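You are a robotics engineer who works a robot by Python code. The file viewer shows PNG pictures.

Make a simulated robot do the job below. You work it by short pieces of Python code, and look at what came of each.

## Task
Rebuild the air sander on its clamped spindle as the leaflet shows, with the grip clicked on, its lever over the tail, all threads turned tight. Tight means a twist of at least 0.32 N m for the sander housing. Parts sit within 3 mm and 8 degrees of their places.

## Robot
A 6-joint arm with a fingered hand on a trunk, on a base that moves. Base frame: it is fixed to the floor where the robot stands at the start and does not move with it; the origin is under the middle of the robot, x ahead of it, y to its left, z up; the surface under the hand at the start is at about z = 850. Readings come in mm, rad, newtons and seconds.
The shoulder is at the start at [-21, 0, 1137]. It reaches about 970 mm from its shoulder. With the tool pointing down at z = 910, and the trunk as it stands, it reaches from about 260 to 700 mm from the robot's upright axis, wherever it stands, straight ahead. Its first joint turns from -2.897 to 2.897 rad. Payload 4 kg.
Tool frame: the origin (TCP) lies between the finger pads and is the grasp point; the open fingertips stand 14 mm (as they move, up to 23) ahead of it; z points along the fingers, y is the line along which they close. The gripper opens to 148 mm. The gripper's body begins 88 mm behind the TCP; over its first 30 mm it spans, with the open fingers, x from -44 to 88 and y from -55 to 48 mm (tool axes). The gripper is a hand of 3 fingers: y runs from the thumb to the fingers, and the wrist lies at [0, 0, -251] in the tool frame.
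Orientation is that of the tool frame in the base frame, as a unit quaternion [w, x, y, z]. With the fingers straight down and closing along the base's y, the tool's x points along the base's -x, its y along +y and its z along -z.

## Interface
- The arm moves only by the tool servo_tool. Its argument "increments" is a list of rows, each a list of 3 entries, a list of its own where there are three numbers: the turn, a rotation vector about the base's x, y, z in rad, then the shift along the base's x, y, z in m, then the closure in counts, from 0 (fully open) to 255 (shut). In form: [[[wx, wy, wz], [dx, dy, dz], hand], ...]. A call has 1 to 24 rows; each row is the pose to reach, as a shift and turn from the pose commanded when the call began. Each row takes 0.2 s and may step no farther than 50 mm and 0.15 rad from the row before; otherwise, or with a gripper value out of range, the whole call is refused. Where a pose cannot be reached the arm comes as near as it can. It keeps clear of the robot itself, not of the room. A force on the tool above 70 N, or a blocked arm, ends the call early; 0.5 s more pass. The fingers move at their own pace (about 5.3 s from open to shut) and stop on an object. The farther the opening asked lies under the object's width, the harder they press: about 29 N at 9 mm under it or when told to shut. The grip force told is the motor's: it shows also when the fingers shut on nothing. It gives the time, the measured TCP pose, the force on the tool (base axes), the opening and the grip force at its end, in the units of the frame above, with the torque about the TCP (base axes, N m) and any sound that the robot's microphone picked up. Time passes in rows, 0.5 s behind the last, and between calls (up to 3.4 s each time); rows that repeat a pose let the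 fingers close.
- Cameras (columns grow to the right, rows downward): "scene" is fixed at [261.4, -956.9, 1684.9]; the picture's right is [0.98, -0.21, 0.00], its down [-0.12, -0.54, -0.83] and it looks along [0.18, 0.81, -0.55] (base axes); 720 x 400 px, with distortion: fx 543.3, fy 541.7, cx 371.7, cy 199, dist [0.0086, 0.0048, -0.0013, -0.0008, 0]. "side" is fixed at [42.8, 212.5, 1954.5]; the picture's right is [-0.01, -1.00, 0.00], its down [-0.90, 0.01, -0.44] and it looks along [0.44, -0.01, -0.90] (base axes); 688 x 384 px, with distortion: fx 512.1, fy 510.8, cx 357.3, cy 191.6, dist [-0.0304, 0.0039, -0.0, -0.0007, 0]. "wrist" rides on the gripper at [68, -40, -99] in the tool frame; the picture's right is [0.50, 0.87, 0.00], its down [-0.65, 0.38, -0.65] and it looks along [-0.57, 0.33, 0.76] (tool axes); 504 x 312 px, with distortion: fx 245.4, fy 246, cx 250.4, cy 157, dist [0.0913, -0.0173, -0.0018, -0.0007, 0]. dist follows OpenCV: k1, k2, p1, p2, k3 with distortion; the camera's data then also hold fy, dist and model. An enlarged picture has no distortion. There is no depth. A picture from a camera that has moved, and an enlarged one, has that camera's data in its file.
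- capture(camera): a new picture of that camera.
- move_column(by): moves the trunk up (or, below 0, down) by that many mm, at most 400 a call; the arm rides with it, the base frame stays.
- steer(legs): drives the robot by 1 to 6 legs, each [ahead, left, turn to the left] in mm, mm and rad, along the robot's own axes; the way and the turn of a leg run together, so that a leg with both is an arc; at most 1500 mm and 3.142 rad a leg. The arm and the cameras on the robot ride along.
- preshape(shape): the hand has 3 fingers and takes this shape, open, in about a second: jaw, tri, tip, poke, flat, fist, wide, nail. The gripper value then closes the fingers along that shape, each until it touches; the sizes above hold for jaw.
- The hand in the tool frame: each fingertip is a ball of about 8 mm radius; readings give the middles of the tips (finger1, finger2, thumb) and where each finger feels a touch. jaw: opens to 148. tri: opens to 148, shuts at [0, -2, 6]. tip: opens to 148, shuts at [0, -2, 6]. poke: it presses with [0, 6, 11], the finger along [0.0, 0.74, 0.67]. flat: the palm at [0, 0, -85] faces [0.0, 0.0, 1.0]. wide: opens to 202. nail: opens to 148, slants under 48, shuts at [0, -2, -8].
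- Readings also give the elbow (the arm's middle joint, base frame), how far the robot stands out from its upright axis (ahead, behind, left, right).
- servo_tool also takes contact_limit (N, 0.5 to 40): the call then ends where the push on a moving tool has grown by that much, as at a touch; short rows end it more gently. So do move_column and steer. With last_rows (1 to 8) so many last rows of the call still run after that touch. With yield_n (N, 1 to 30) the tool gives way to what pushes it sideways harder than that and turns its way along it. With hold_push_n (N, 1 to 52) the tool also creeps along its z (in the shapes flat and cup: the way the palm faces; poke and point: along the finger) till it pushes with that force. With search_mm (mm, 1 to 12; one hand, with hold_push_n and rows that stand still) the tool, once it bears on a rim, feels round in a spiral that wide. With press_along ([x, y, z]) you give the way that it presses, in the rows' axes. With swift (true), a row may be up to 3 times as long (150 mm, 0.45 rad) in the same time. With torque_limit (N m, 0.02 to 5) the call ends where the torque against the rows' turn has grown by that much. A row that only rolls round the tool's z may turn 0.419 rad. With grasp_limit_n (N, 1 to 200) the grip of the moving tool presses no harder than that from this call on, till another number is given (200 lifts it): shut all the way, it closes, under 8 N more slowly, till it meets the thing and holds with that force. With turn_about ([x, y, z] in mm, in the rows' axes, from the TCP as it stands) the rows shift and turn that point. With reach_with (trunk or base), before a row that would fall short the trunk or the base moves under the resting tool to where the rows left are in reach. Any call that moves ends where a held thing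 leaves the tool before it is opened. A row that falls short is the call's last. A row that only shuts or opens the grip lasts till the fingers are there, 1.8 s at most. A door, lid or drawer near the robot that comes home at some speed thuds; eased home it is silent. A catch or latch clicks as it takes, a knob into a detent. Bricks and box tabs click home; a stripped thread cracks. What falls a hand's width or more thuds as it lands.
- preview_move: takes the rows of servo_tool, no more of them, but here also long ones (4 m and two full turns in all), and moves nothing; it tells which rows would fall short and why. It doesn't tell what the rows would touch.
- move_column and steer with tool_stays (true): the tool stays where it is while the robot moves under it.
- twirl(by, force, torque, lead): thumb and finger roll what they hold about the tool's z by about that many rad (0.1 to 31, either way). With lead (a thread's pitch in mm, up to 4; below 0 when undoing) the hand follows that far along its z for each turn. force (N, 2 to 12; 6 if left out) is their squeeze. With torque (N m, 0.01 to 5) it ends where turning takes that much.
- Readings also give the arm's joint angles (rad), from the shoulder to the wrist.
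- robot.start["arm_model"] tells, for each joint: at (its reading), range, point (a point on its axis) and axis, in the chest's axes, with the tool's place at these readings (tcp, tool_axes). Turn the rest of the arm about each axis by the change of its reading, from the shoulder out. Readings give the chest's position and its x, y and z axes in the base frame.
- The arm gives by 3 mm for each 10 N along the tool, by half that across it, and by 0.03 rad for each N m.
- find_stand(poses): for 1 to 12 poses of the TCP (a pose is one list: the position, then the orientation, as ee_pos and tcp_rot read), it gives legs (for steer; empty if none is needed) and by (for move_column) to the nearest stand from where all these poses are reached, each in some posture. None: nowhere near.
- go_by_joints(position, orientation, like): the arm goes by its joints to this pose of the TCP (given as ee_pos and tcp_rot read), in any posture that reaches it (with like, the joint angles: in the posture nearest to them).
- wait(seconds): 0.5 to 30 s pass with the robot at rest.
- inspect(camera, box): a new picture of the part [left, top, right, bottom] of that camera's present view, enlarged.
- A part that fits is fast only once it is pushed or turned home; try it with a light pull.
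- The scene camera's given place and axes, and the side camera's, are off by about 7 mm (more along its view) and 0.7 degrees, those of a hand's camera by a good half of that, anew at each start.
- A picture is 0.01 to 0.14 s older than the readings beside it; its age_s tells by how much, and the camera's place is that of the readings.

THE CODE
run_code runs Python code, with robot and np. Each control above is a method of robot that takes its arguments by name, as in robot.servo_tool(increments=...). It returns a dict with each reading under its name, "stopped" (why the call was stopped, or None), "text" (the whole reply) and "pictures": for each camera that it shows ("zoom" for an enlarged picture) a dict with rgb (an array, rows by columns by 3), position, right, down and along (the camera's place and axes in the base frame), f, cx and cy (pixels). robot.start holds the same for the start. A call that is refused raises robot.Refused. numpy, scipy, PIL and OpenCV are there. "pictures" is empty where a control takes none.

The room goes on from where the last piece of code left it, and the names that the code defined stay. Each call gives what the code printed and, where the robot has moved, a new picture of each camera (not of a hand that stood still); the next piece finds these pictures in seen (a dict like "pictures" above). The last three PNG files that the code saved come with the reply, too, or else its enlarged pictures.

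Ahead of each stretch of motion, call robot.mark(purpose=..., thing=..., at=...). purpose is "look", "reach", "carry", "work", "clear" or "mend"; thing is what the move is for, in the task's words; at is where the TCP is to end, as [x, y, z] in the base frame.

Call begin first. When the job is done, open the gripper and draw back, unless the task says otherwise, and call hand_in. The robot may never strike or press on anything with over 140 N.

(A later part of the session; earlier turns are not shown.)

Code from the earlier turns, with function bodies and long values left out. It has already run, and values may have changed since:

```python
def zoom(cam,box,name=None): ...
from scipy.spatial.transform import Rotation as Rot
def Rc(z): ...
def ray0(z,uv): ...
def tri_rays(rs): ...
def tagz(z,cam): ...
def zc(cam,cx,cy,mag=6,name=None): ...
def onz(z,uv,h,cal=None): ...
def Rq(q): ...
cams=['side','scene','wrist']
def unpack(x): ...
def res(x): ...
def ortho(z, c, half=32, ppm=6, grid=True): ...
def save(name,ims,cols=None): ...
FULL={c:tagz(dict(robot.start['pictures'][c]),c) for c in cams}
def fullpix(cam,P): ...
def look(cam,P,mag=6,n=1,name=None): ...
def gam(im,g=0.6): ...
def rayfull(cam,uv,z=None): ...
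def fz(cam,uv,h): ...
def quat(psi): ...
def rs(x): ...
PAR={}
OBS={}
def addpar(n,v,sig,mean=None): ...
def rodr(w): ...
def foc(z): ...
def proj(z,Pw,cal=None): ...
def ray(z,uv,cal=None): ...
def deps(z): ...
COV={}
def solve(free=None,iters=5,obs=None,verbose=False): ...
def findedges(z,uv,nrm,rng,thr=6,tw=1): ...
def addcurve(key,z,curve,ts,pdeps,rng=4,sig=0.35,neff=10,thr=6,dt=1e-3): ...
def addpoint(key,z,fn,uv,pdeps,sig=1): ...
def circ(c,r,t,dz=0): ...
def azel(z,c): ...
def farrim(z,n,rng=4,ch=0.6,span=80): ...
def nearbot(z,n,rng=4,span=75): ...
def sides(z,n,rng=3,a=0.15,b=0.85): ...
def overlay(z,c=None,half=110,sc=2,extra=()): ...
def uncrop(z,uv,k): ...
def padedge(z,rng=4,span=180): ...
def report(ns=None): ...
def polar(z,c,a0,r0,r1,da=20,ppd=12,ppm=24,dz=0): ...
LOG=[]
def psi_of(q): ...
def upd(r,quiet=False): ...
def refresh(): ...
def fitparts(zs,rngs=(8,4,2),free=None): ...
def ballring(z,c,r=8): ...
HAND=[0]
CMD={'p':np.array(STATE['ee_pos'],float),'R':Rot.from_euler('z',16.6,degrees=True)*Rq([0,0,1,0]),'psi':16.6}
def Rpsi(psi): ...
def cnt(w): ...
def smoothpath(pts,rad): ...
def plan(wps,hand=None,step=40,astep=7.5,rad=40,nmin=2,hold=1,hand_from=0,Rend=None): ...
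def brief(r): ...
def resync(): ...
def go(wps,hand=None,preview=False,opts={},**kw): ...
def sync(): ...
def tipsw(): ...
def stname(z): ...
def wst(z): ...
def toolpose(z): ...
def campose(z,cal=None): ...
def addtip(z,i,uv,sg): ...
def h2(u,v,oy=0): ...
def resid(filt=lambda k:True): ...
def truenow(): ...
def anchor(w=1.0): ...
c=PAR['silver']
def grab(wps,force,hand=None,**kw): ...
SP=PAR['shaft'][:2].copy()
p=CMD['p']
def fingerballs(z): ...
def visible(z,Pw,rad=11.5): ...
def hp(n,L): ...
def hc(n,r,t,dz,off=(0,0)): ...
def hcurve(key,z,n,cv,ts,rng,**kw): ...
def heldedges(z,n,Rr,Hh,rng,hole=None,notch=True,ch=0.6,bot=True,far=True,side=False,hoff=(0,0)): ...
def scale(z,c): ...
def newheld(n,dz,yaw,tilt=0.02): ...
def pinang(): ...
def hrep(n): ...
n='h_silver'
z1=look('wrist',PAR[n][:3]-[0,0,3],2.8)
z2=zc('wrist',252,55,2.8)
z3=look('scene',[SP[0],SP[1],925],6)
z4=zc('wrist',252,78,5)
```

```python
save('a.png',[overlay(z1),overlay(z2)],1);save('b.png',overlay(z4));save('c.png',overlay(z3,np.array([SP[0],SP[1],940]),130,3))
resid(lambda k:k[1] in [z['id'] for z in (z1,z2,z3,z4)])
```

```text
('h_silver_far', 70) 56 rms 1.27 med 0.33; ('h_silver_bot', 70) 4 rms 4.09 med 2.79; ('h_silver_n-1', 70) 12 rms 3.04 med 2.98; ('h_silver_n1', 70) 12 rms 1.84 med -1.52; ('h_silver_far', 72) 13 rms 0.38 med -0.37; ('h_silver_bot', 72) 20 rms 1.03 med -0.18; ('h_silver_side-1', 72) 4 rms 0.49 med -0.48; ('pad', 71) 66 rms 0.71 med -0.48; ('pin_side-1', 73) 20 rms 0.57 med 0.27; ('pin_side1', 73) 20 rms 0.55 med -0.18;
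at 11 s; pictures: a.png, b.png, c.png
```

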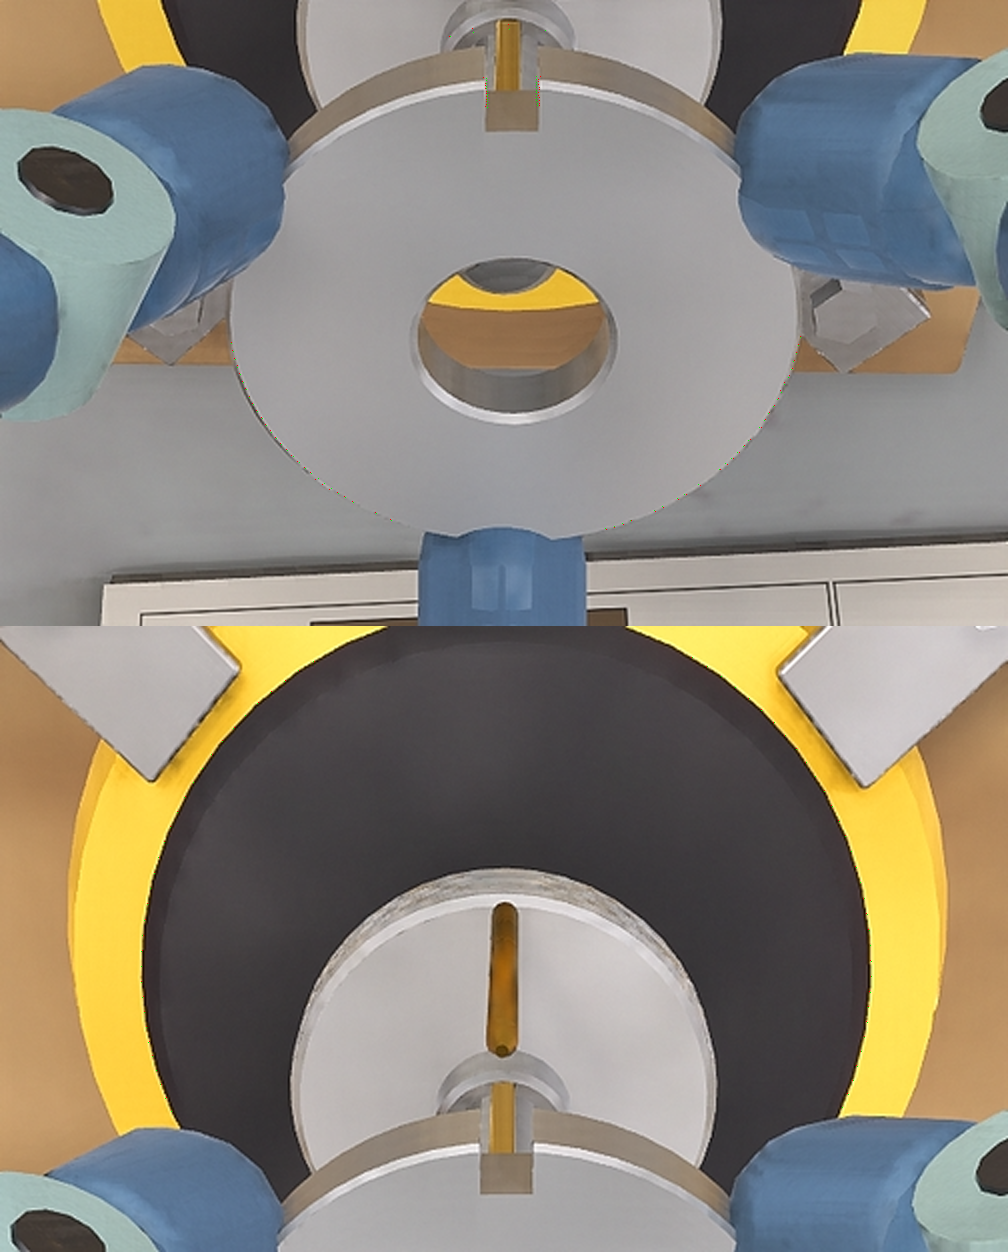

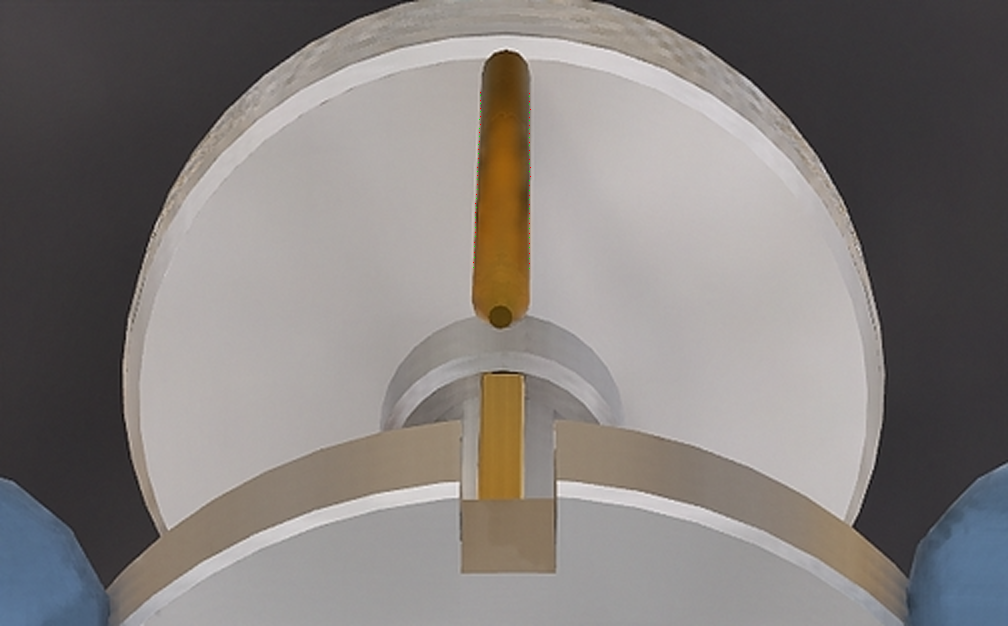

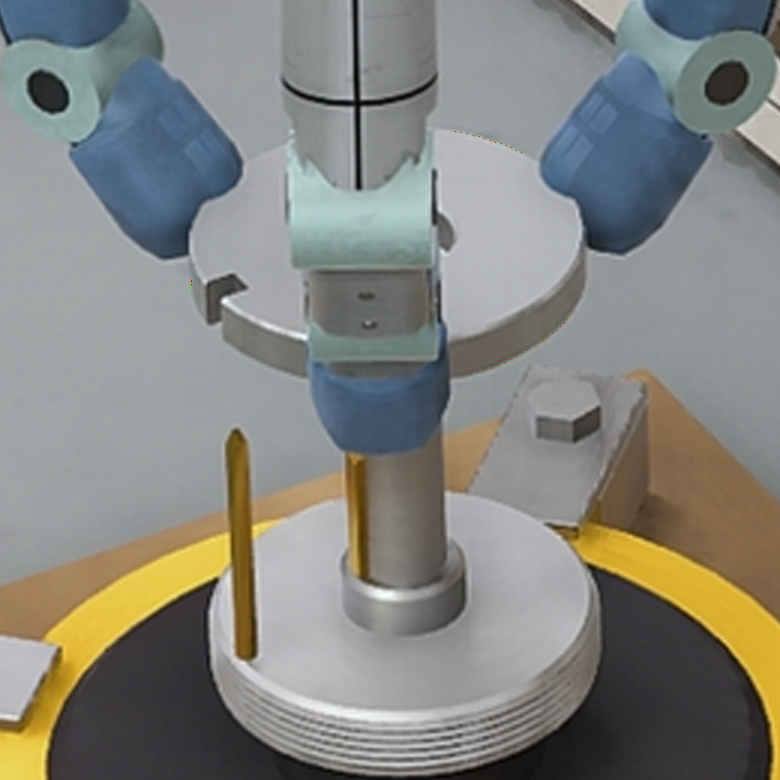

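```python
def drop(pref):
    for k in list(OBS):
        if isinstance(k,tuple) and k[0].startswith(pref): del OBS[k]
def hpt(n,z,L,uv,sig=1): addpoint(n+'_pt%s'%(L,),z,lambda:hp(n,L),uv,[n],sig)
drop(n)
hpt(n,z1,(22,2,0),h2(486,131),.5);hpt(n,z1,(22,-2,0),h2(538,131),.5);hpt(n,z1,(26,2,-7.1),h2(485,46));hpt(n,z1,(26,-2,-7.1),h2(540,46))
hpt(n,z1,(0,0,0),h2(514,338),3)
addpoint('pintop',z4,lambda:PAR['pin'][:3],h2(500,317),['pin'],.5)
solve(iters=4)
_vis=visible
def visible(z,Pw,rad=10.5):
    o=campose(z)[0];B=fingerballs(z)-o;D=Pw-o;L=np.linalg.norm(D,axis=1);D=D/L[:,None]
    al=D@B.T;d2=(B*B).sum(1)[None]-al**2
    return (d2>rad**2).all(1)
for rng in (.5,.3,.2):
    heldedges(z1,n,26.05,7.1,max(2,rng*scale(z1,PAR[n])));heldedges(z3,n,26.05,7.1,max(2,rng*scale(z3,PAR[n])),side=True)
    padedge(z2,2);sides(z4,'pin',2,.15,.9)
    solve(iters=3)
hrep(n);report(['cal_wrist','shaft','pin','pad',wst(z1)])
resid(lambda k:k[1] in [z['id'] for z in (z1,z2,z3,z4)])
print('hole',[np.linalg.norm((onz(z1,h2(*uv),PAR[n][2]+dz)-PAR[n][:3])[:2]) for uv,dz in (((514,258),0),((514,424),0),((514,412),-1),((514,369),-7.1),((409,338),0),((619,338),0))])
print('collar',[onz(z4,h2(*uv),h)-PAR['shaft'][:3] for uv,h in (((503,315),905.3),((382,425),905.3),((624,425),905.3))],'key w',np.linalg.norm(onz(z4,h2(482,376),912.3)-onz(z4,h2(524,376),912.3)))
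save('a.png',overlay(z1));save('c.png',overlay(z3,np.array([SP[0],SP[1],940]),130,3))
```

```text
h_silver centre [414.83  92.68 965.54] tilt(rotvec deg) [-0.58  0.47] yaw 199.38 sd [0.43 0.42 0.55] [0.13 0.14 0.17] 
  rel TCP [ 0.87  1.32 -2.04] rel shaft [-0.35  0.86 15.48] pin ang 198.53 true TCP [413.96  91.36 967.58] true-cmd [-0.66 -0.44  0.58] tool tilt [-0.26 -0.13  0.13]
cal_wrist (array([2.31, 1.65, 1.98]), array([ 5.18, -7.09, -2.88,  0.52])) [0.4  0.36 0.54]
shaft [415.17  91.82 950.06   5.98  16.  ] [0.43 0.42 0.58]
pin [392.35  84.17 942.59   1.5   36.  ] [0.43 0.43 0.58]
pad [415.18  91.82 878.23  49.89] [0.43 0.42 0.57]
st_wrist_10.9 (array([-0.44, -0.24, -0.12]), array([-0.43, -0.6 ,  0.33])) [0.38 0.35 0.31]
('pad', 71) 66 rms 0.46 med -0.15; ('pin_side-1', 73) 20 rms 0.45 med 0.29; ('pin_side1', 73) 20 rms 0.46 med -0.17; ('h_silver_pt(22, 2, 0)', 70) 2 rms 1.18 med 0.79; ('h_silver_pt(22, -2, 0)', 70) 2 rms 0.73 med -0.67; ('h_silver_pt(26, 2, -7.1)', 70) 2 rms 1.08 med 0.55; ('h_silver_pt(26, -2, -7.1)', 70) 2 rms 1.41 med -1.23; ('h_silver_pt(0, 0, 0)', 70) 2 rms 0.90 med 0.59; ('pintop', 73) 2 rms 0.09 med 0.04; ('h_silver_far', 70) 65 rms 1.42 med -0.09; ('h_silver_bot', 70) 32 rms 0.62 med 0.03; ('h_silver_n-1', 70) 12 rms 1.82 med 1.75; ('h_silver_n1', 70) 12 rms 3.09 med -2.77; ('h_silver_n0', 70) 10 rms 0.31 med -0.23; ('h_silver_far', 72) 19 rms 0.32 med -0.22; ('h_silver_bot', 72) 37 rms 0.90 med -0.02; 
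hole [np.float64(9.550586015660064), np.float64(9.405752155773378), np.float64(8.74383552117377), np.float64(8.28977403321239), np.float64(9.548878353632894), np.float64(9.638251061178808)]
collar [array([ -7.89,  -2.64, -44.76]), array([  2.33,  -7.99, -44.76]), array([ -3.17,   7.85, -44.76])] key w 2.7464816222569257
at 11 s; pictures: a.png, c.png
```

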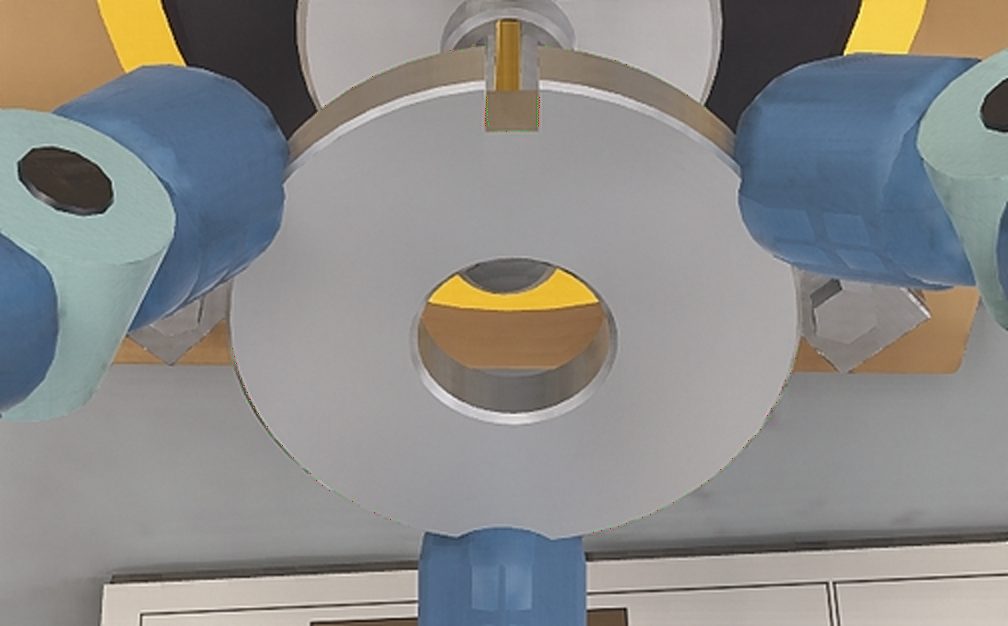

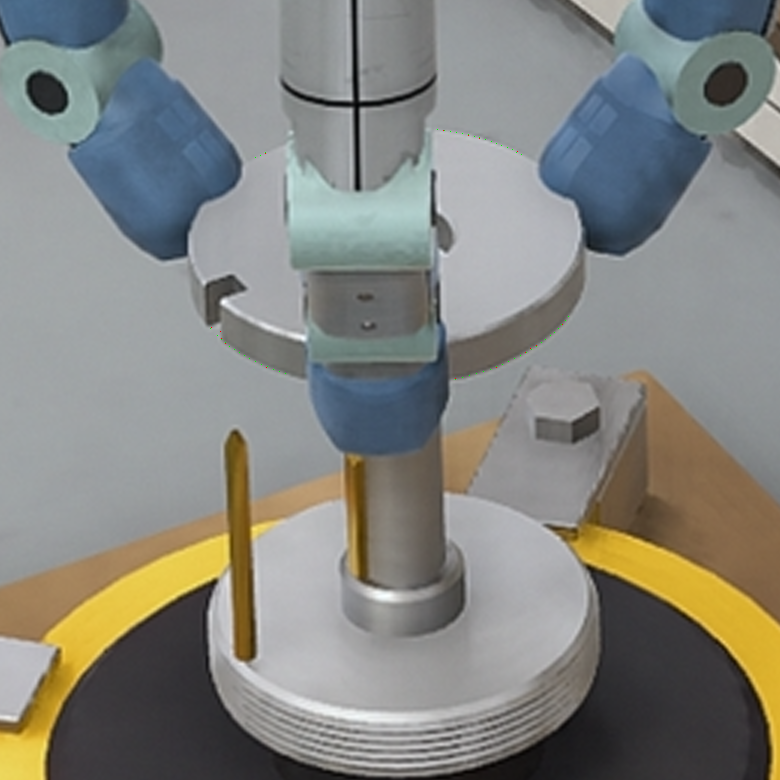

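```python
def aligned(n,target,yaw):
    # command pose that brings held part n to target (xyz of its top centre) with the given yaw
    h=PAR[n];p,R=truenow();dpsi=(yaw-np.degrees(h[5])+180)%360-180
    newtcp=np.array(target)-rodr([0,0,np.radians(dpsi)])@(h[:3]-p)
    return np.r_[CMD['p']+newtcp-p,CMD['psi']+dpsi]
SP=PAR['shaft'][:2].copy();ZS=PAR['shaft'][2]
q=aligned(n,[SP[0],SP[1],ZS-44.8+7.1],pinang());print(q)
r=go([[q[0],q[1],CMD['p'][2]-5,q[3]],[q[0],q[1],q[2]-1.0,q[3]]],step=5,rad=2,opts=dict(contact_limit=5),hold=2)
```

```text
[414.95  90.96 913.82 -12.1 ]
t 14.1 ee [415.3, 90.3, 914.7] psi -11.93 tilt [-0.24 -0.09] ee-cmd [ 0.35 -0.66  1.88] F [-0.3, -0.3, 2.4] T [0.0, -0.02, 0.04] w 47.6 ff 15.1 stopped None
    mean force: [-0.25, 0.05, 2.19] | fingertips: [[27.0, 15.5, 5.9], [-27.1, 15.9, 6.0], [0.6, -30.0, 5.0]] | touch: [[23.2, 14.4, 5.3], [-23.2, 14.9, 6.2], [0.0, -23.1, 4.7]] | joint angles: [-0.332, 0.349, 0.0, 2.203, -0.087, 0.475, -0.665] | joints allow a turn about the tool's z of: [3.665, -2.269]
at 14 s; pictures: scene, wrist, side
```

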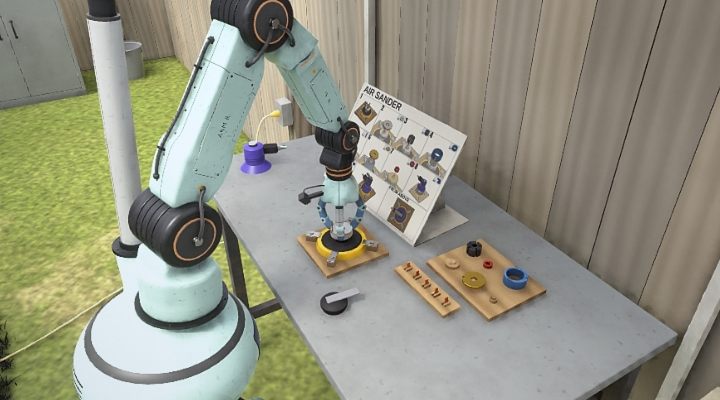

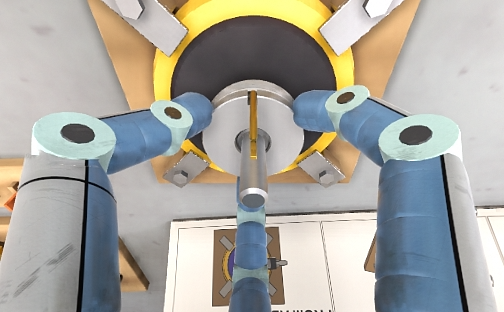

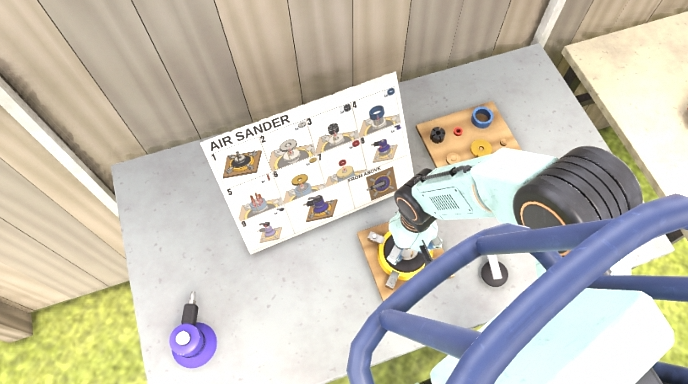

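```python
sync()
def spindlefix(shaft=True,pin=True):
    za=look('wrist',PAR['pad'][:3]+40*np.array([np.cos(azel(FULL['wrist'],PAR['pad'])[0]),np.sin(azel(FULL['wrist'],PAR['pad'])[0]),0])*.4,2.4)
    zb=look('wrist',PAR['shaft'][:3]-[0,0,10],4)
    for rng in (6,3,2):
        padedge(za,rng,100)
        if shaft: sides(zb,'shaft',rng*1.5,.2,.9)
        if pin: sides(za,'pin',rng,.15,.7)
        solve(iters=2)
    return za,zb
za,zb=spindlefix()
print('true-cmd',truenow()[0]-CMD['p']);report(['shaft','pin','rotor',wst(za)]);print(pinang())
zs_=look('scene',[SP[0],SP[1],915]);save('a.png',overlay(zs_,np.array([SP[0],SP[1],915]),110,3))
def release(w,wps,hand=None,force=None,**kw):
    rows,q,R=plan(wps,cnt(w) if hand is None else hand,**kw)
    hf=kw.get('hand_from',0)
    for i in range(hf): rows[i][2]=cnt(w)
    rows=[[[0,0,0],[0,0,0],cnt(w)]]+rows
    assert len(rows)<=24,len(rows)
    r=upd(robot.servo_tool(increments=rows),True)
    HAND[0]=rows[-1][2];CMD.update(p=q[:3].copy(),R=R,psi=q[3])
    if r['stopped']: resync()
    brief(r);return r
p=CMD['p'].copy();ps=CMD['psi']
robot.mark(purpose='clear',thing='front end plate (silver)',at=[float(p[0]),float(p[1]),985])
r=release(64,[[p[0],p[1],985,ps]],step=30,hold=0)
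c=PAR['rotor']
robot.mark(purpose='reach',thing='rotor of the air sander',at=[float(c[0]),float(c[1]),884])
r=go([[540,-15,1005,-22],[c[0]-15,c[1]-15,975,-40.8],[c[0],c[1],935,-40.8],[c[0],c[1],912,-40.8]],cnt(52),rad=[80,40,10],step=38)
```

```text
true-cmd [-0.16 -0.66  1.57]
shaft [415.42  91.8  950.22   5.98  16.  ] [0.39 0.38 0.56]
pin [392.59  84.17 942.74   1.5   36.  ] [0.4  0.4  0.57]
rotor [720.35  -7.37 884.68  17.85  21.9 ] [0.42 0.48 0.58]
st_wrist_14.1 (array([-0.52, -0.  , -0.32]), array([-0.06,  0.27, -0.02])) [0.31 0.29 0.3 ]
198.47585229231672
t 16.4 ee [415.1, 90.9, 986.8] psi -11.93 tilt [-0.24 -0.09] ee-cmd [ 0.15 -0.06  1.8 ] F [0.3, 0.5, 0.1] T [-0.01, -0.02, 0.01] w 64.2 ff 0.0 stopped None
    fingertips: [[33.4, 20.6, 6.1], [-34.3, 20.3, 5.9], [-0.4, -39.0, 5.4]] | joint angles: [-0.339, 0.188, 0.0, 2.164, -0.066, 0.674, -0.684] | joints allow a turn about the tool's z of: [3.665, -2.269]
t 19.4 ee [720.6, -8.0, 911.9] psi -40.50 tilt [-0.14  0.29] ee-cmd [ 0.25 -0.63 -0.1 ] F [-0.9, 0.4, -0.8] T [0.0, 0.01, 0.0] w 52.3 ff 0.1 stopped None
    fingertips: [[28.9, 17.0, 6.3], [-28.7, 16.7, 6.4], [0.3, -34.2, 5.6]] | joint angles: [0.086, 0.845, 0.0, 1.178, 0.007, 0.998, -0.661] | joints allow a turn about the tool's z of: [3.665, -2.269]
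at 19 s; pictures: scene, wrist, side, a.png
```

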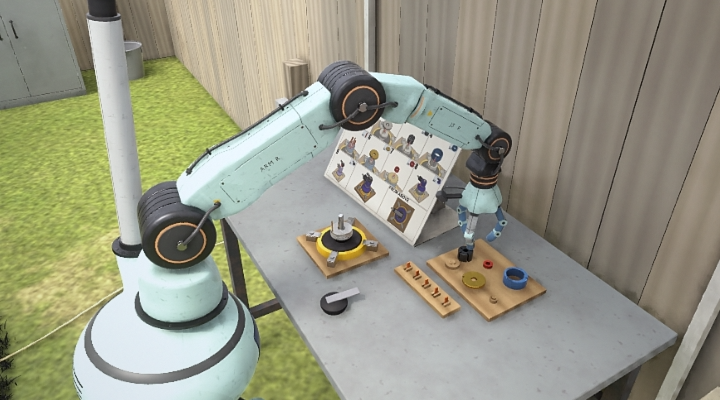

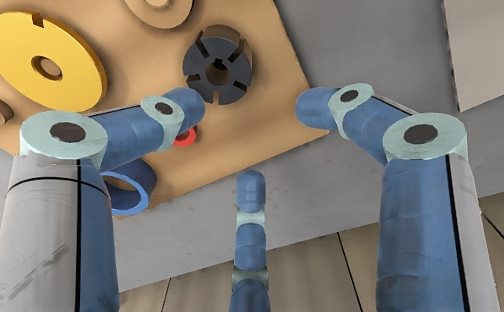

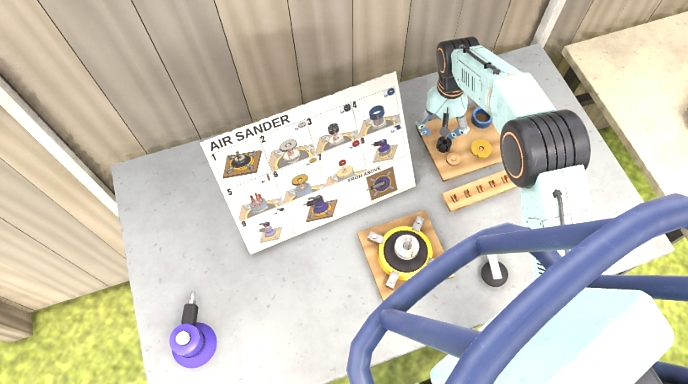

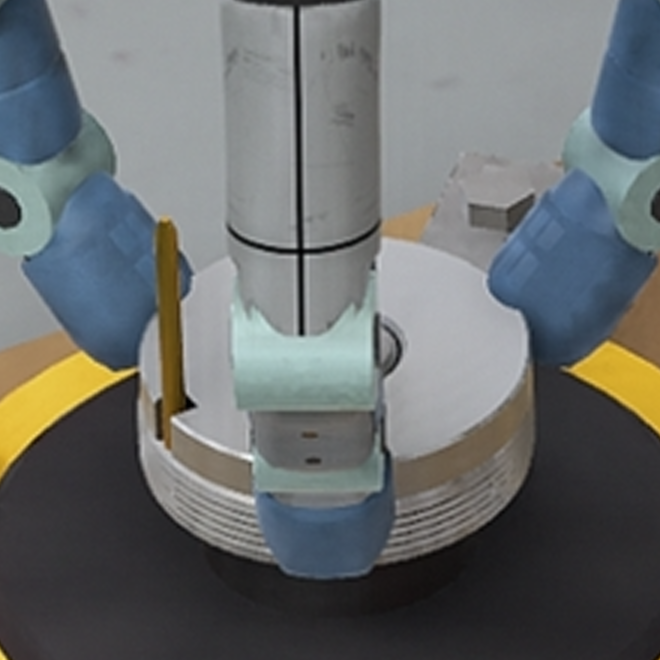

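```python
sync()
pth=smoothpath([[415,91,985,-12],[540,-15,1005,-22],[c[0]-15,c[1]-15,975,-40.8],[c[0],c[1],935,-40.8],[c[0],c[1],912,-40.8]],[80,40,10]);print(pth[::4])
print(LOG[-1]['text'])
g=tri_rays([rayfull('side',(443,143)),rayfull('scene',(465,251)),rayfull('wrist',(218,74))]);print(g)
def rename(old,new):
    # freeze the old observations of a part that has moved
    for k in list(OBS):
        if isinstance(k,tuple) and k[0].startswith(old+'_'): del OBS[k]
addpar('rotor2',list(g[0][:2])+list(PAR['rotor'][2:]),[10,10,1,.03,.1])
zr=[look(cm,PAR['rotor2'][:3]-[0,0,8],6 if cm!='wrist' else 3.2) for cm in cams]
save('a.png',[gam(overlay(z,PAR['rotor2'][:3]-[0,0,8],90,3)) for z in zr[:2]]);save('b.png',gam(overlay(zr[2])))
z=look('scene',[SP[0],SP[1],915]);save('c.png',overlay(z,np.array([SP[0],SP[1],915]),110,3))
```

```text
[[415.    91.   985.   -12.  ]
 [506.22  16.55 998.36 -19.42]
 [544.52  -3.04 999.01 -23.02]
 [585.77 -14.81 995.75 -27.3 ]
 [666.03 -20.62 982.13 -36.33]
 [685.9  -20.87 977.01 -38.52]
 [700.58 -19.6  969.78 -39.98]
 [710.06 -16.83 960.45 -40.71]
 [717.5  -10.23 942.57 -40.8 ]
 [718.98  -8.74 937.38 -40.8 ]
 [719.93  -7.8  931.99 -40.8 ]
 [720.34  -7.39 926.42 -40.8 ]]
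time: 19.4
ee_pos: [720.6, -8.0, 911.9]
tcp_rot: [0.002, 0.346, 0.938, -0.002]
force: [-0.9, 0.4, -0.8]
wrist_torque: [0.0, 0.01, 0.0]
grip_width: 52.3
finger_force: 0.1
shape: jaw
fingertips: [[28.9, 17.0, 6.3], [-28.7, 16.7, 6.4], [0.3, -34.2, 5.6]]
joint angles: [0.086, 0.845, 0.0, 1.178, 0.007, 0.998, -0.661]
elbow: [416.5, -69.3, 1316.6]
joints allow a turn about the tool's z of: [3.665, -2.269]
trunk travel left (down, up): [-285.0, 32.0]
robot x, y, heading: [116.0, -131.7, 0.296]
stands out: [685.0, 270.0, 359.0, 260.0]
chest position: [64.5, -145.6, 1140.4]
chest axes: [[0.9511, 0.2845, -0.1203], [-0.2865, 0.9581, 0.0], [0.1152, 0.0344, 0.9927]]
(array([692.98, -19.07, 881.46]), [2.09, 0.91, 2.68])
at 19 s; pictures: a.png, b.png, c.png
```

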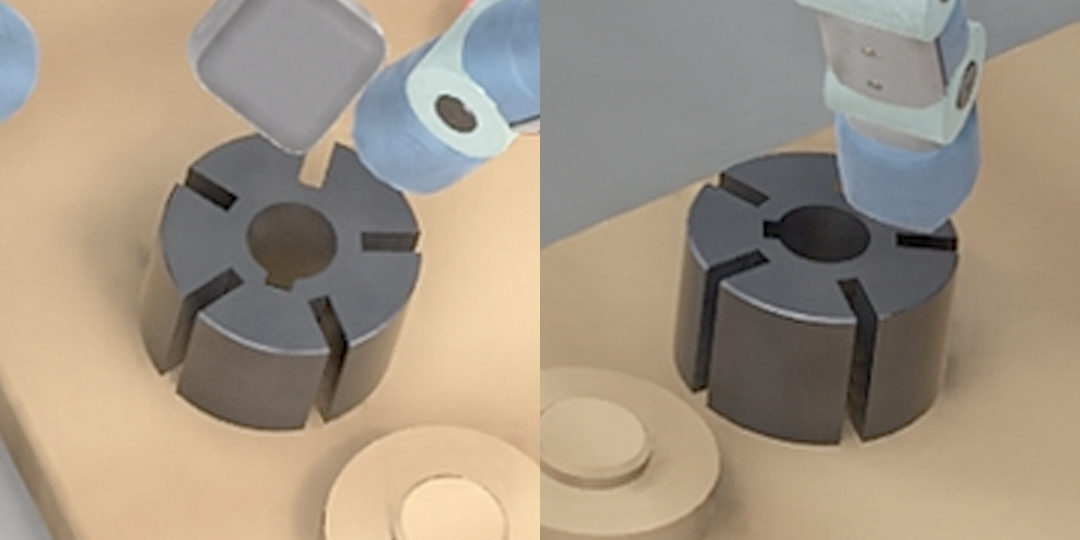

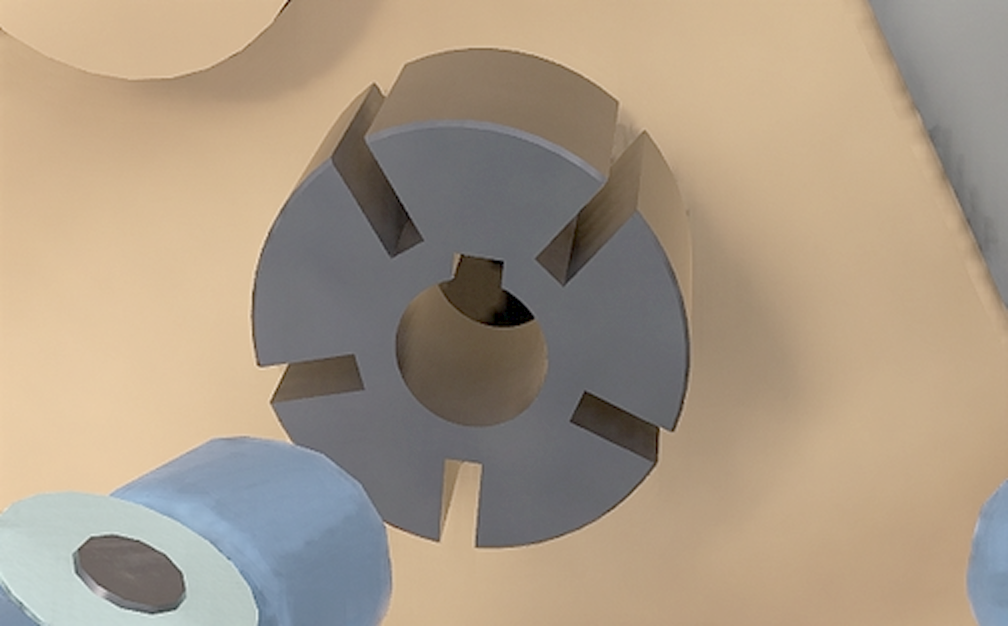

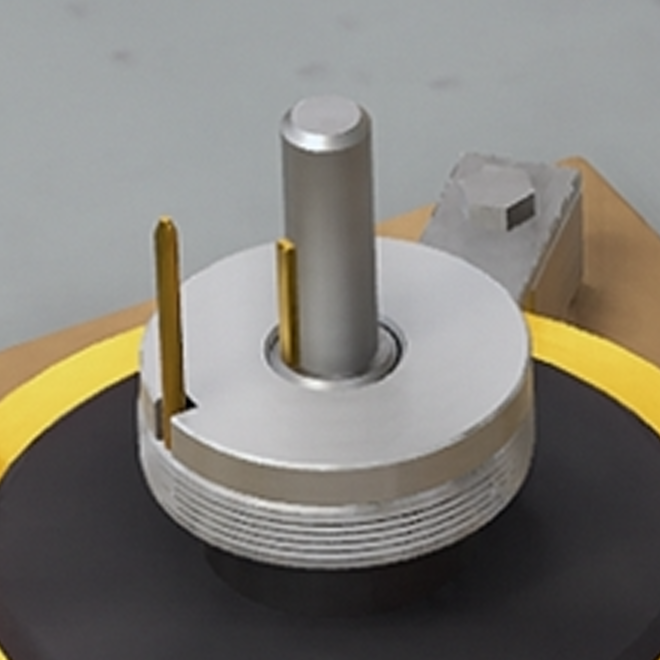

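```python
RR,RH=17.8,21.9
def rotoredges(z,n,rng,bot=True,far=True):
    heldedges(z,n,RR,RH,rng,notch=False,ch=.5,side=bot,bot=bot,far=far)
    for k in range(5):
        Rk=rodr([0,0,np.radians(36+72*k)])
        for sg in (-1,1): hcurve('_s%d%d'%(k,sg),z,n,lambda t,sg=sg,Rk=Rk:hp(n,np.stack([t,SLW*sg+0*t,0*t],1)@Rk.T),np.linspace(10.8,16.4,10),min(rng,1.2*scale(z,PAR[n])),neff=2,thr=3)
    hcurve('_bore',z,n,lambda t:hp(n,circ([0,0,0],BORE,t)),np.radians(np.linspace(30,330,40)),rng,neff=6,thr=3)
SLW=1.5;BORE=6.25
n='r2';addpar(n,[694,-18,PAR['rotor'][2],0,0,np.radians(163)],[5,5,1,1e-5,1e-5,.2])
hpt(n,zr[2],(0,0,0),h2(472,351),2);hpt(n,zr[2],(-9.7,0,0),h2(463,461),2);hpt(n,zr[2],(8,0,0),h2(479,256),3)
solve(iters=3,free=[n])
for rng in (1.2,.6,.3):
    for z in zr: rotoredges(z,n,max(2,rng*scale(z,PAR[n])))
    solve(iters=2)
zg=look('wrist',PAR['gold'][:3],2.6);fitparts([('gold',zg)],(3,1.5))
hrep(n);report(['cal_wrist','gold',wst(zg)])
resid(lambda k:k[1] in [zr[2]['id'],zg['id']])
def loc(n,z,uv,dz=0):
    h=PAR[n];return rodr([0,0,-h[5]])@(onz(z,uv,h[2]+dz)-h[:3])
print([loc(n,zr[2],h2(*uv)) for uv in [(455,252),(504,260),(452,277),(501,284),(423,240),(392,257),(445,460),(481,463)]])
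save('a.png',gam(overlay(zr[2])))
```

```text
r2 centre [693.13 -20.88 884.77] tilt(rotvec deg) [-0. -0.] yaw 160.13 sd [0.33 0.35 0.47] [0.   0.   0.09] 
  rel TCP [-27.09 -13.07 -26.92] rel shaft [ 277.63 -112.57  -65.6 ] pin ang 198.43 true TCP [720.22  -7.81 911.69] true-cmd [-0.14 -0.43 -0.31] tool tilt [-0.43 -0.09  0.28]
cal_wrist (array([2.47, 1.56, 1.84]), array([ 5.09, -8.53, -2.17,  0.44])) [0.33 0.33 0.46]
gold [ 679.34 -111.72  876.89   26.08    6.13] [0.36 0.34 0.48]
st_wrist_19.4 (array([-0.38,  0.19, -0.21]), array([-2.39,  0.83, -0.45])) [0.31 0.38 0.27]
('r2_pt(0, 0, 0)', 85) 2 rms 0.76 med 0.36; ('r2_pt(-9.7, 0, 0)', 85) 2 rms 0.54 med 0.30; ('r2_pt(8, 0, 0)', 85) 2 rms 0.15 med 0.04; ('r2_far', 85) 49 rms 1.09 med 1.05; ('r2_bot', 85) 52 rms 1.08 med -0.59; ('r2_side-1', 85) 15 rms 2.07 med 1.10; ('r2_side1', 85) 20 rms 1.63 med -1.83; ('r2_s0-1', 85) 10 rms 1.45 med 1.47; ('r2_s01', 85) 10 rms 0.27 med -0.25; ('r2_s1-1', 85) 10 rms 1.69 med 1.06; ('r2_s11', 85) 10 rms 0.68 med -0.59; ('r2_s2-1', 85) 9 rms 1.78 med 0.59; ('r2_s21', 85) 10 rms 1.25 med -1.21; ('r2_s3-1', 85) 10 rms 0.17 med -0.05; ('r2_s31', 85) 10 rms 1.45 med -1.29; ('r2_s4-1', 85) 10 rms 0.72 med 0.70; ('r2_s41', 85) 10 rms 0.96 med -1.05; ('r2_bore', 85) 40 rms 0.92 med -0.85; ('gold_far', 87) 42 rms 1.13 med -0.19; ('gold_bot', 87) 44 rms 0.95 med -0.13; 
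[array([8.09, 1.84, 0.  ]), array([ 8.11, -2.01,  0.  ]), array([6.1 , 1.94, 0.  ]), array([ 6.19, -1.94,  0.  ]), array([8.6 , 4.36, 0.  ]), array([6.89, 6.7 , 0.  ]), array([-9.58,  1.49,  0.  ]), array([-9.34, -1.57,  0.  ])]
at 19 s; pictures: a.png
```

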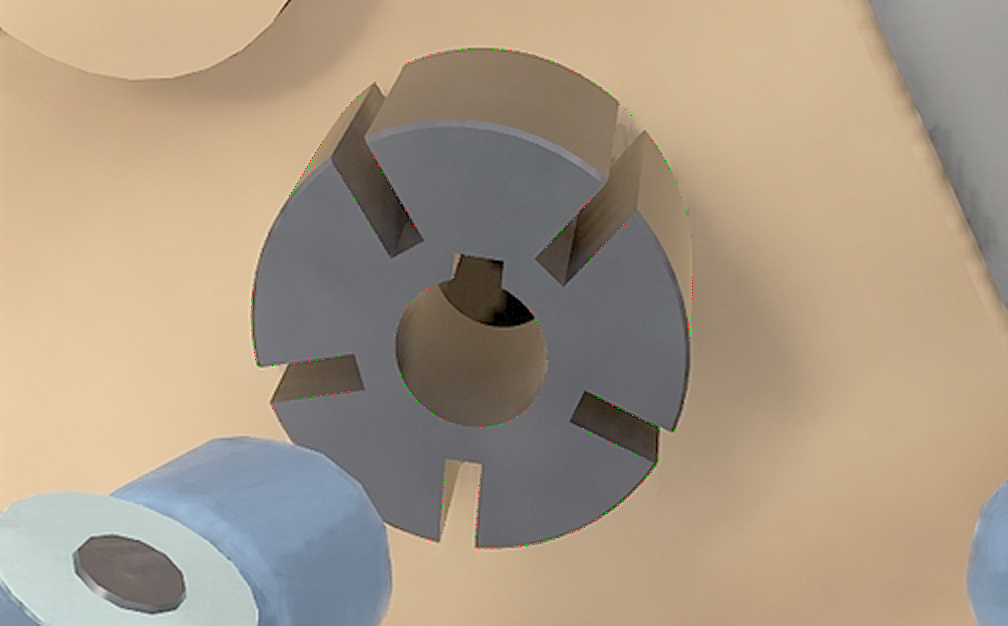

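```python
BORE=6.3;SLW=1.53
anchor(.5)
c=PAR['r2']
robot.mark(purpose='reach',thing='rotor of the air sander',at=[float(c[0]),float(c[1]),885])
r=grab([[c[0],c[1],909,-26],[c[0],c[1],885,-26]],15,cnt(48),step=10,rad=8)
```

```text
t 22.3 ee [694.4, -19.5, 885.4] psi -25.88 tilt [ 0. -0.] ee-cmd [1.27 1.38 0.4 ] F [0.2, -0.6, -1.0] T [0.02, 0.01, -0.02] w 31.6 ff 14.6 stopped None
    mean force: [0.13, 0.02, 0.25] | fingertips: [[19.9, 10.7, 5.1], [-19.7, 11.8, 6.1], [-0.7, -23.0, 6.3]] | touch: [[15.6, 9.0, 4.8], [-16.2, 9.1, 5.6], [-0.5, -17.6, 5.3]] | joint angles: [0.099, 0.81, 0.0, 1.342, 0.014, 0.871, -0.935] | joints allow a turn about the tool's z of: [3.84, -2.094]
at 22 s; pictures: scene, wrist, side
```

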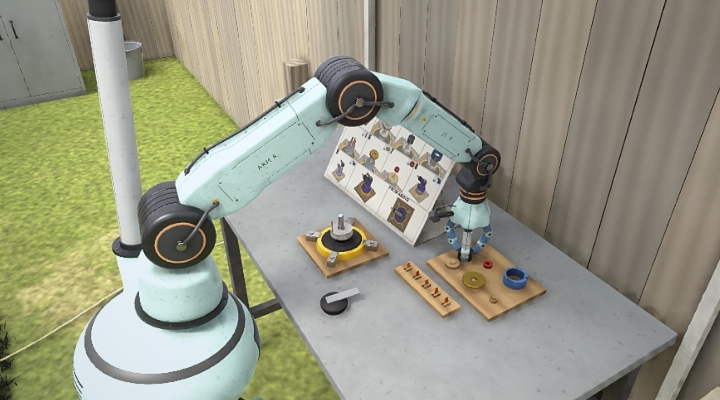

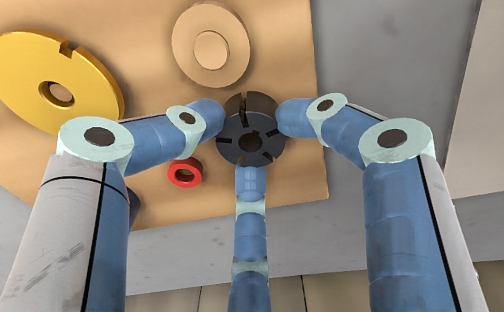

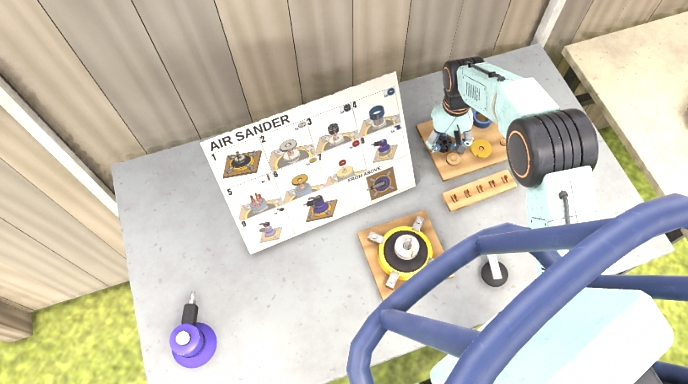

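```python
SP=PAR['shaft'][:2].copy()
robot.mark(purpose='carry',thing='rotor onto the spindle',at=[float(SP[0]),float(SP[1]),935])
p=CMD['p']
r=go([[p[0],p[1],935,-26],[550,-15,1010,-5],[SP[0],SP[1],1010,12.3],[SP[0],SP[1],978,12.3]],rad=[40,80,25],step=34)
refresh()
n='h_rotor';newheld(n,-0.7,198.4)
z1=look('wrist',PAR[n][:3]-[0,0,8],3.2);z3=look('scene',[SP[0],SP[1],935],6);z2=zc('wrist',252,55,2.8);z5=look('side',[SP[0],SP[1],950],6)
for rng in (6,3,2):
    padedge(z2,rng,100);sides(z2,'pin',min(rng,4),.15,.8);solve(iters=2,free=[wst(z2)])
for rng in (1.5,1.2,.6,.3):
    rotoredges(z1,n,max(2,rng*scale(z1,PAR[n])));heldedges(z3,n,RR,RH,max(2,rng*scale(z3,PAR[n])),notch=False,side=True)
    solve(iters=3,free=[n,wst(z2)])
solve(iters=2);hrep(n)
resid(lambda k:k[1] in [z['id'] for z in (z1,z2,z3)])
save('a.png',[gam(overlay(z1)),overlay(z2)],1);save('c.png',[overlay(z,np.array([SP[0],SP[1],950]),110,3) for z in (z3,z5)])
```

```text
t 25.5 ee [415.5, 91.3, 979.7] psi 12.29 tilt [-0.33 -0.15] ee-cmd [-0.  -0.4  1.7] F [0.5, -0.7, -0.4] T [0.0, 0.01, 0.03] w 32.4 ff 15.3 stopped None
    fingertips: [[20.1, 11.9, 4.9], [-19.7, 11.8, 6.1], [0.5, -23.3, 4.7]] | touch: [[15.6, 9.1, 5.7], [-16.0, 8.8, 6.5], [0.0, -18.2, 5.1]] | joint angles: [-0.34, 0.204, 0.0, 2.166, -0.066, 0.653, -1.107] | joints allow a turn about the tool's z of: [4.014, -1.92]
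h_rotor centre [415.47  91.68 979.18] tilt(rotvec deg) [ 0.21 -0.13] yaw 198.42 sd [0.35 0.35 0.45] [0.12 0.12 0.13] 
  rel TCP [ 0.13  0.06 -0.09] rel shaft [-0.04  0.04 28.75] pin ang 198.42 true TCP [415.34  91.61 979.27] true-cmd [-0.16 -0.08  1.27] tool tilt [ 0.22 -0.29  0.01]
('pad', 93) 101 rms 0.48 med -0.18; ('pin_side-1', 93) 20 rms 1.04 med -0.03; ('pin_side1', 93) 20 rms 0.83 med 0.20; ('h_rotor_far', 91) 53 rms 1.13 med 0.79; ('h_rotor_bot', 91) 45 rms 0.93 med -0.22; ('h_rotor_s0-1', 91) 10 rms 0.13 med 0.12; ('h_rotor_s01', 91) 10 rms 0.54 med -0.47; ('h_rotor_s1-1', 91) 10 rms 0.90 med 0.97; ('h_rotor_s11', 91) 10 rms 0.73 med 0.68; ('h_rotor_s3-1', 91) 7 rms 0.26 med -0.25; ('h_rotor_s31', 91) 10 rms 0.92 med -0.85; ('h_rotor_s4-1', 91) 6 rms 0.26 med 0.20; ('h_rotor_s41', 91) 5 rms 0.13 med -0.05; ('h_rotor_bore', 91) 31 rms 1.59 med -1.61; ('h_rotor_far', 92) 37 rms 0.81 med -0.26; ('h_rotor_bot', 92) 39 rms 0.48 med -0.35; ('h_rotor_side-1', 92) 8 rms 0.49 med 0.41;
at 26 s; pictures: scene, wrist, side, a.png, c.png
```

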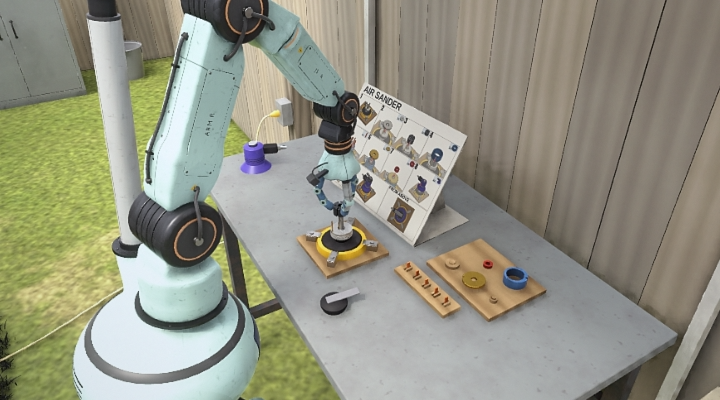

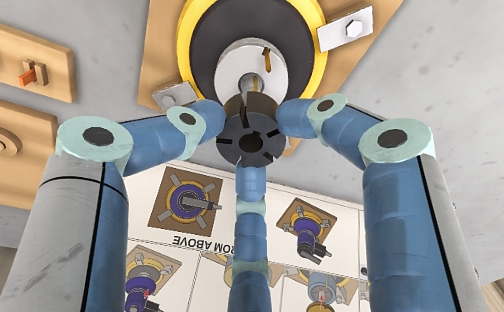

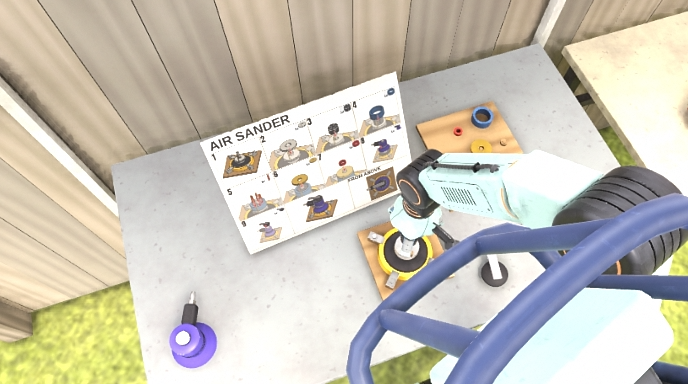

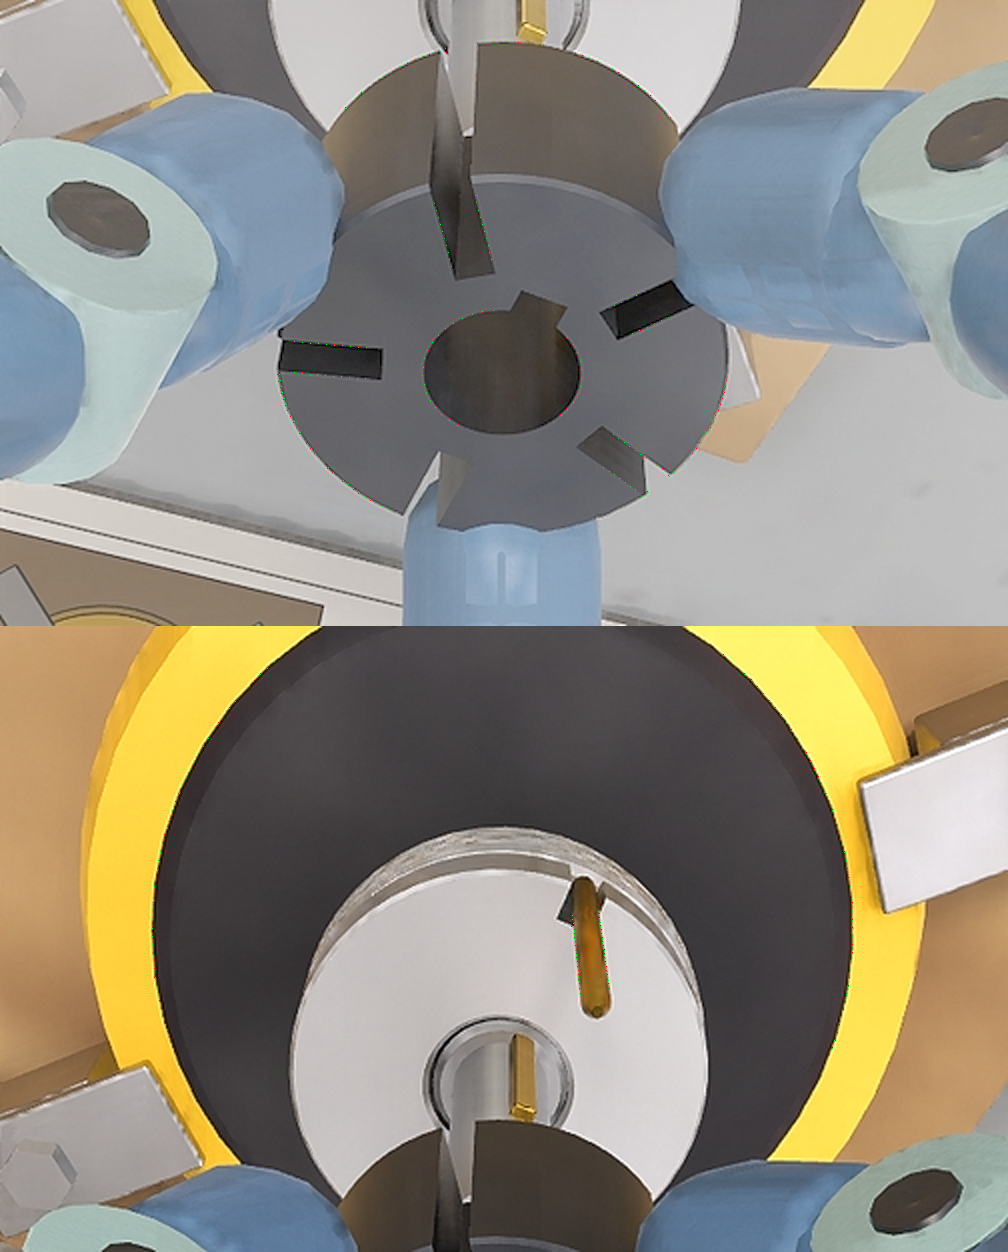

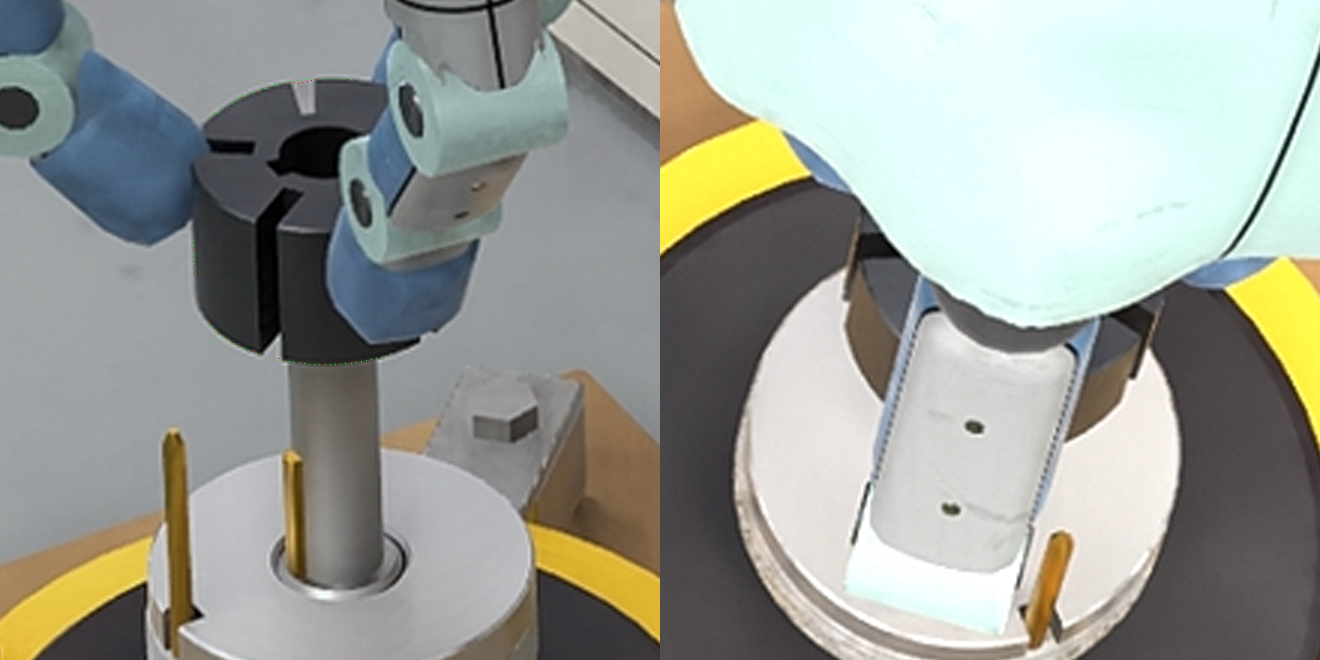

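```python
SP=PAR['shaft'][:2].copy();ZS=PAR['shaft'][2]
q=aligned(n,[SP[0],SP[1],ZS-44.8+7+22],pinang());print(q)
r=go([[q[0],q[1],CMD['p'][2]-4,q[3]],[q[0],q[1],q[2]-1.0,q[3]]],step=5,rad=2,opts=dict(contact_limit=5),hold=2)
refresh()
z1=look('wrist',[SP[0],SP[1],930],3.2);z3=look('scene',[SP[0],SP[1],925],6)
save('a.png',[gam(overlay(z1)),overlay(z3,np.array([SP[0],SP[1],925]),100,3)],1)
```

```text
[415.54  91.65 933.45  12.31]
t 28.7 ee [414.9, 92.8, 933.2] psi 12.29 tilt [-0.32 -0.26] ee-cmd [-0.64  1.15  0.75] F [-0.5, -0.6, 2.0] T [-0.01, -0.03, 0.01] w 32.8 ff 15.3 stopped None
    mean force: [-0.53, -0.24, 2.37] | fingertips: [[20.1, 11.9, 4.9], [-19.7, 11.8, 6.1], [0.5, -23.3, 4.7]] | touch: [[16.4, 8.5, 5.5], [-15.8, 9.0, 4.9], [0.2, -17.9, 5.2]] | joint angles: [-0.335, 0.302, 0.0, 2.192, -0.077, 0.529, -1.096] | joints allow a turn about the tool's z of: [4.014, -1.92]
at 29 s; pictures: scene, wrist, side, a.png
```

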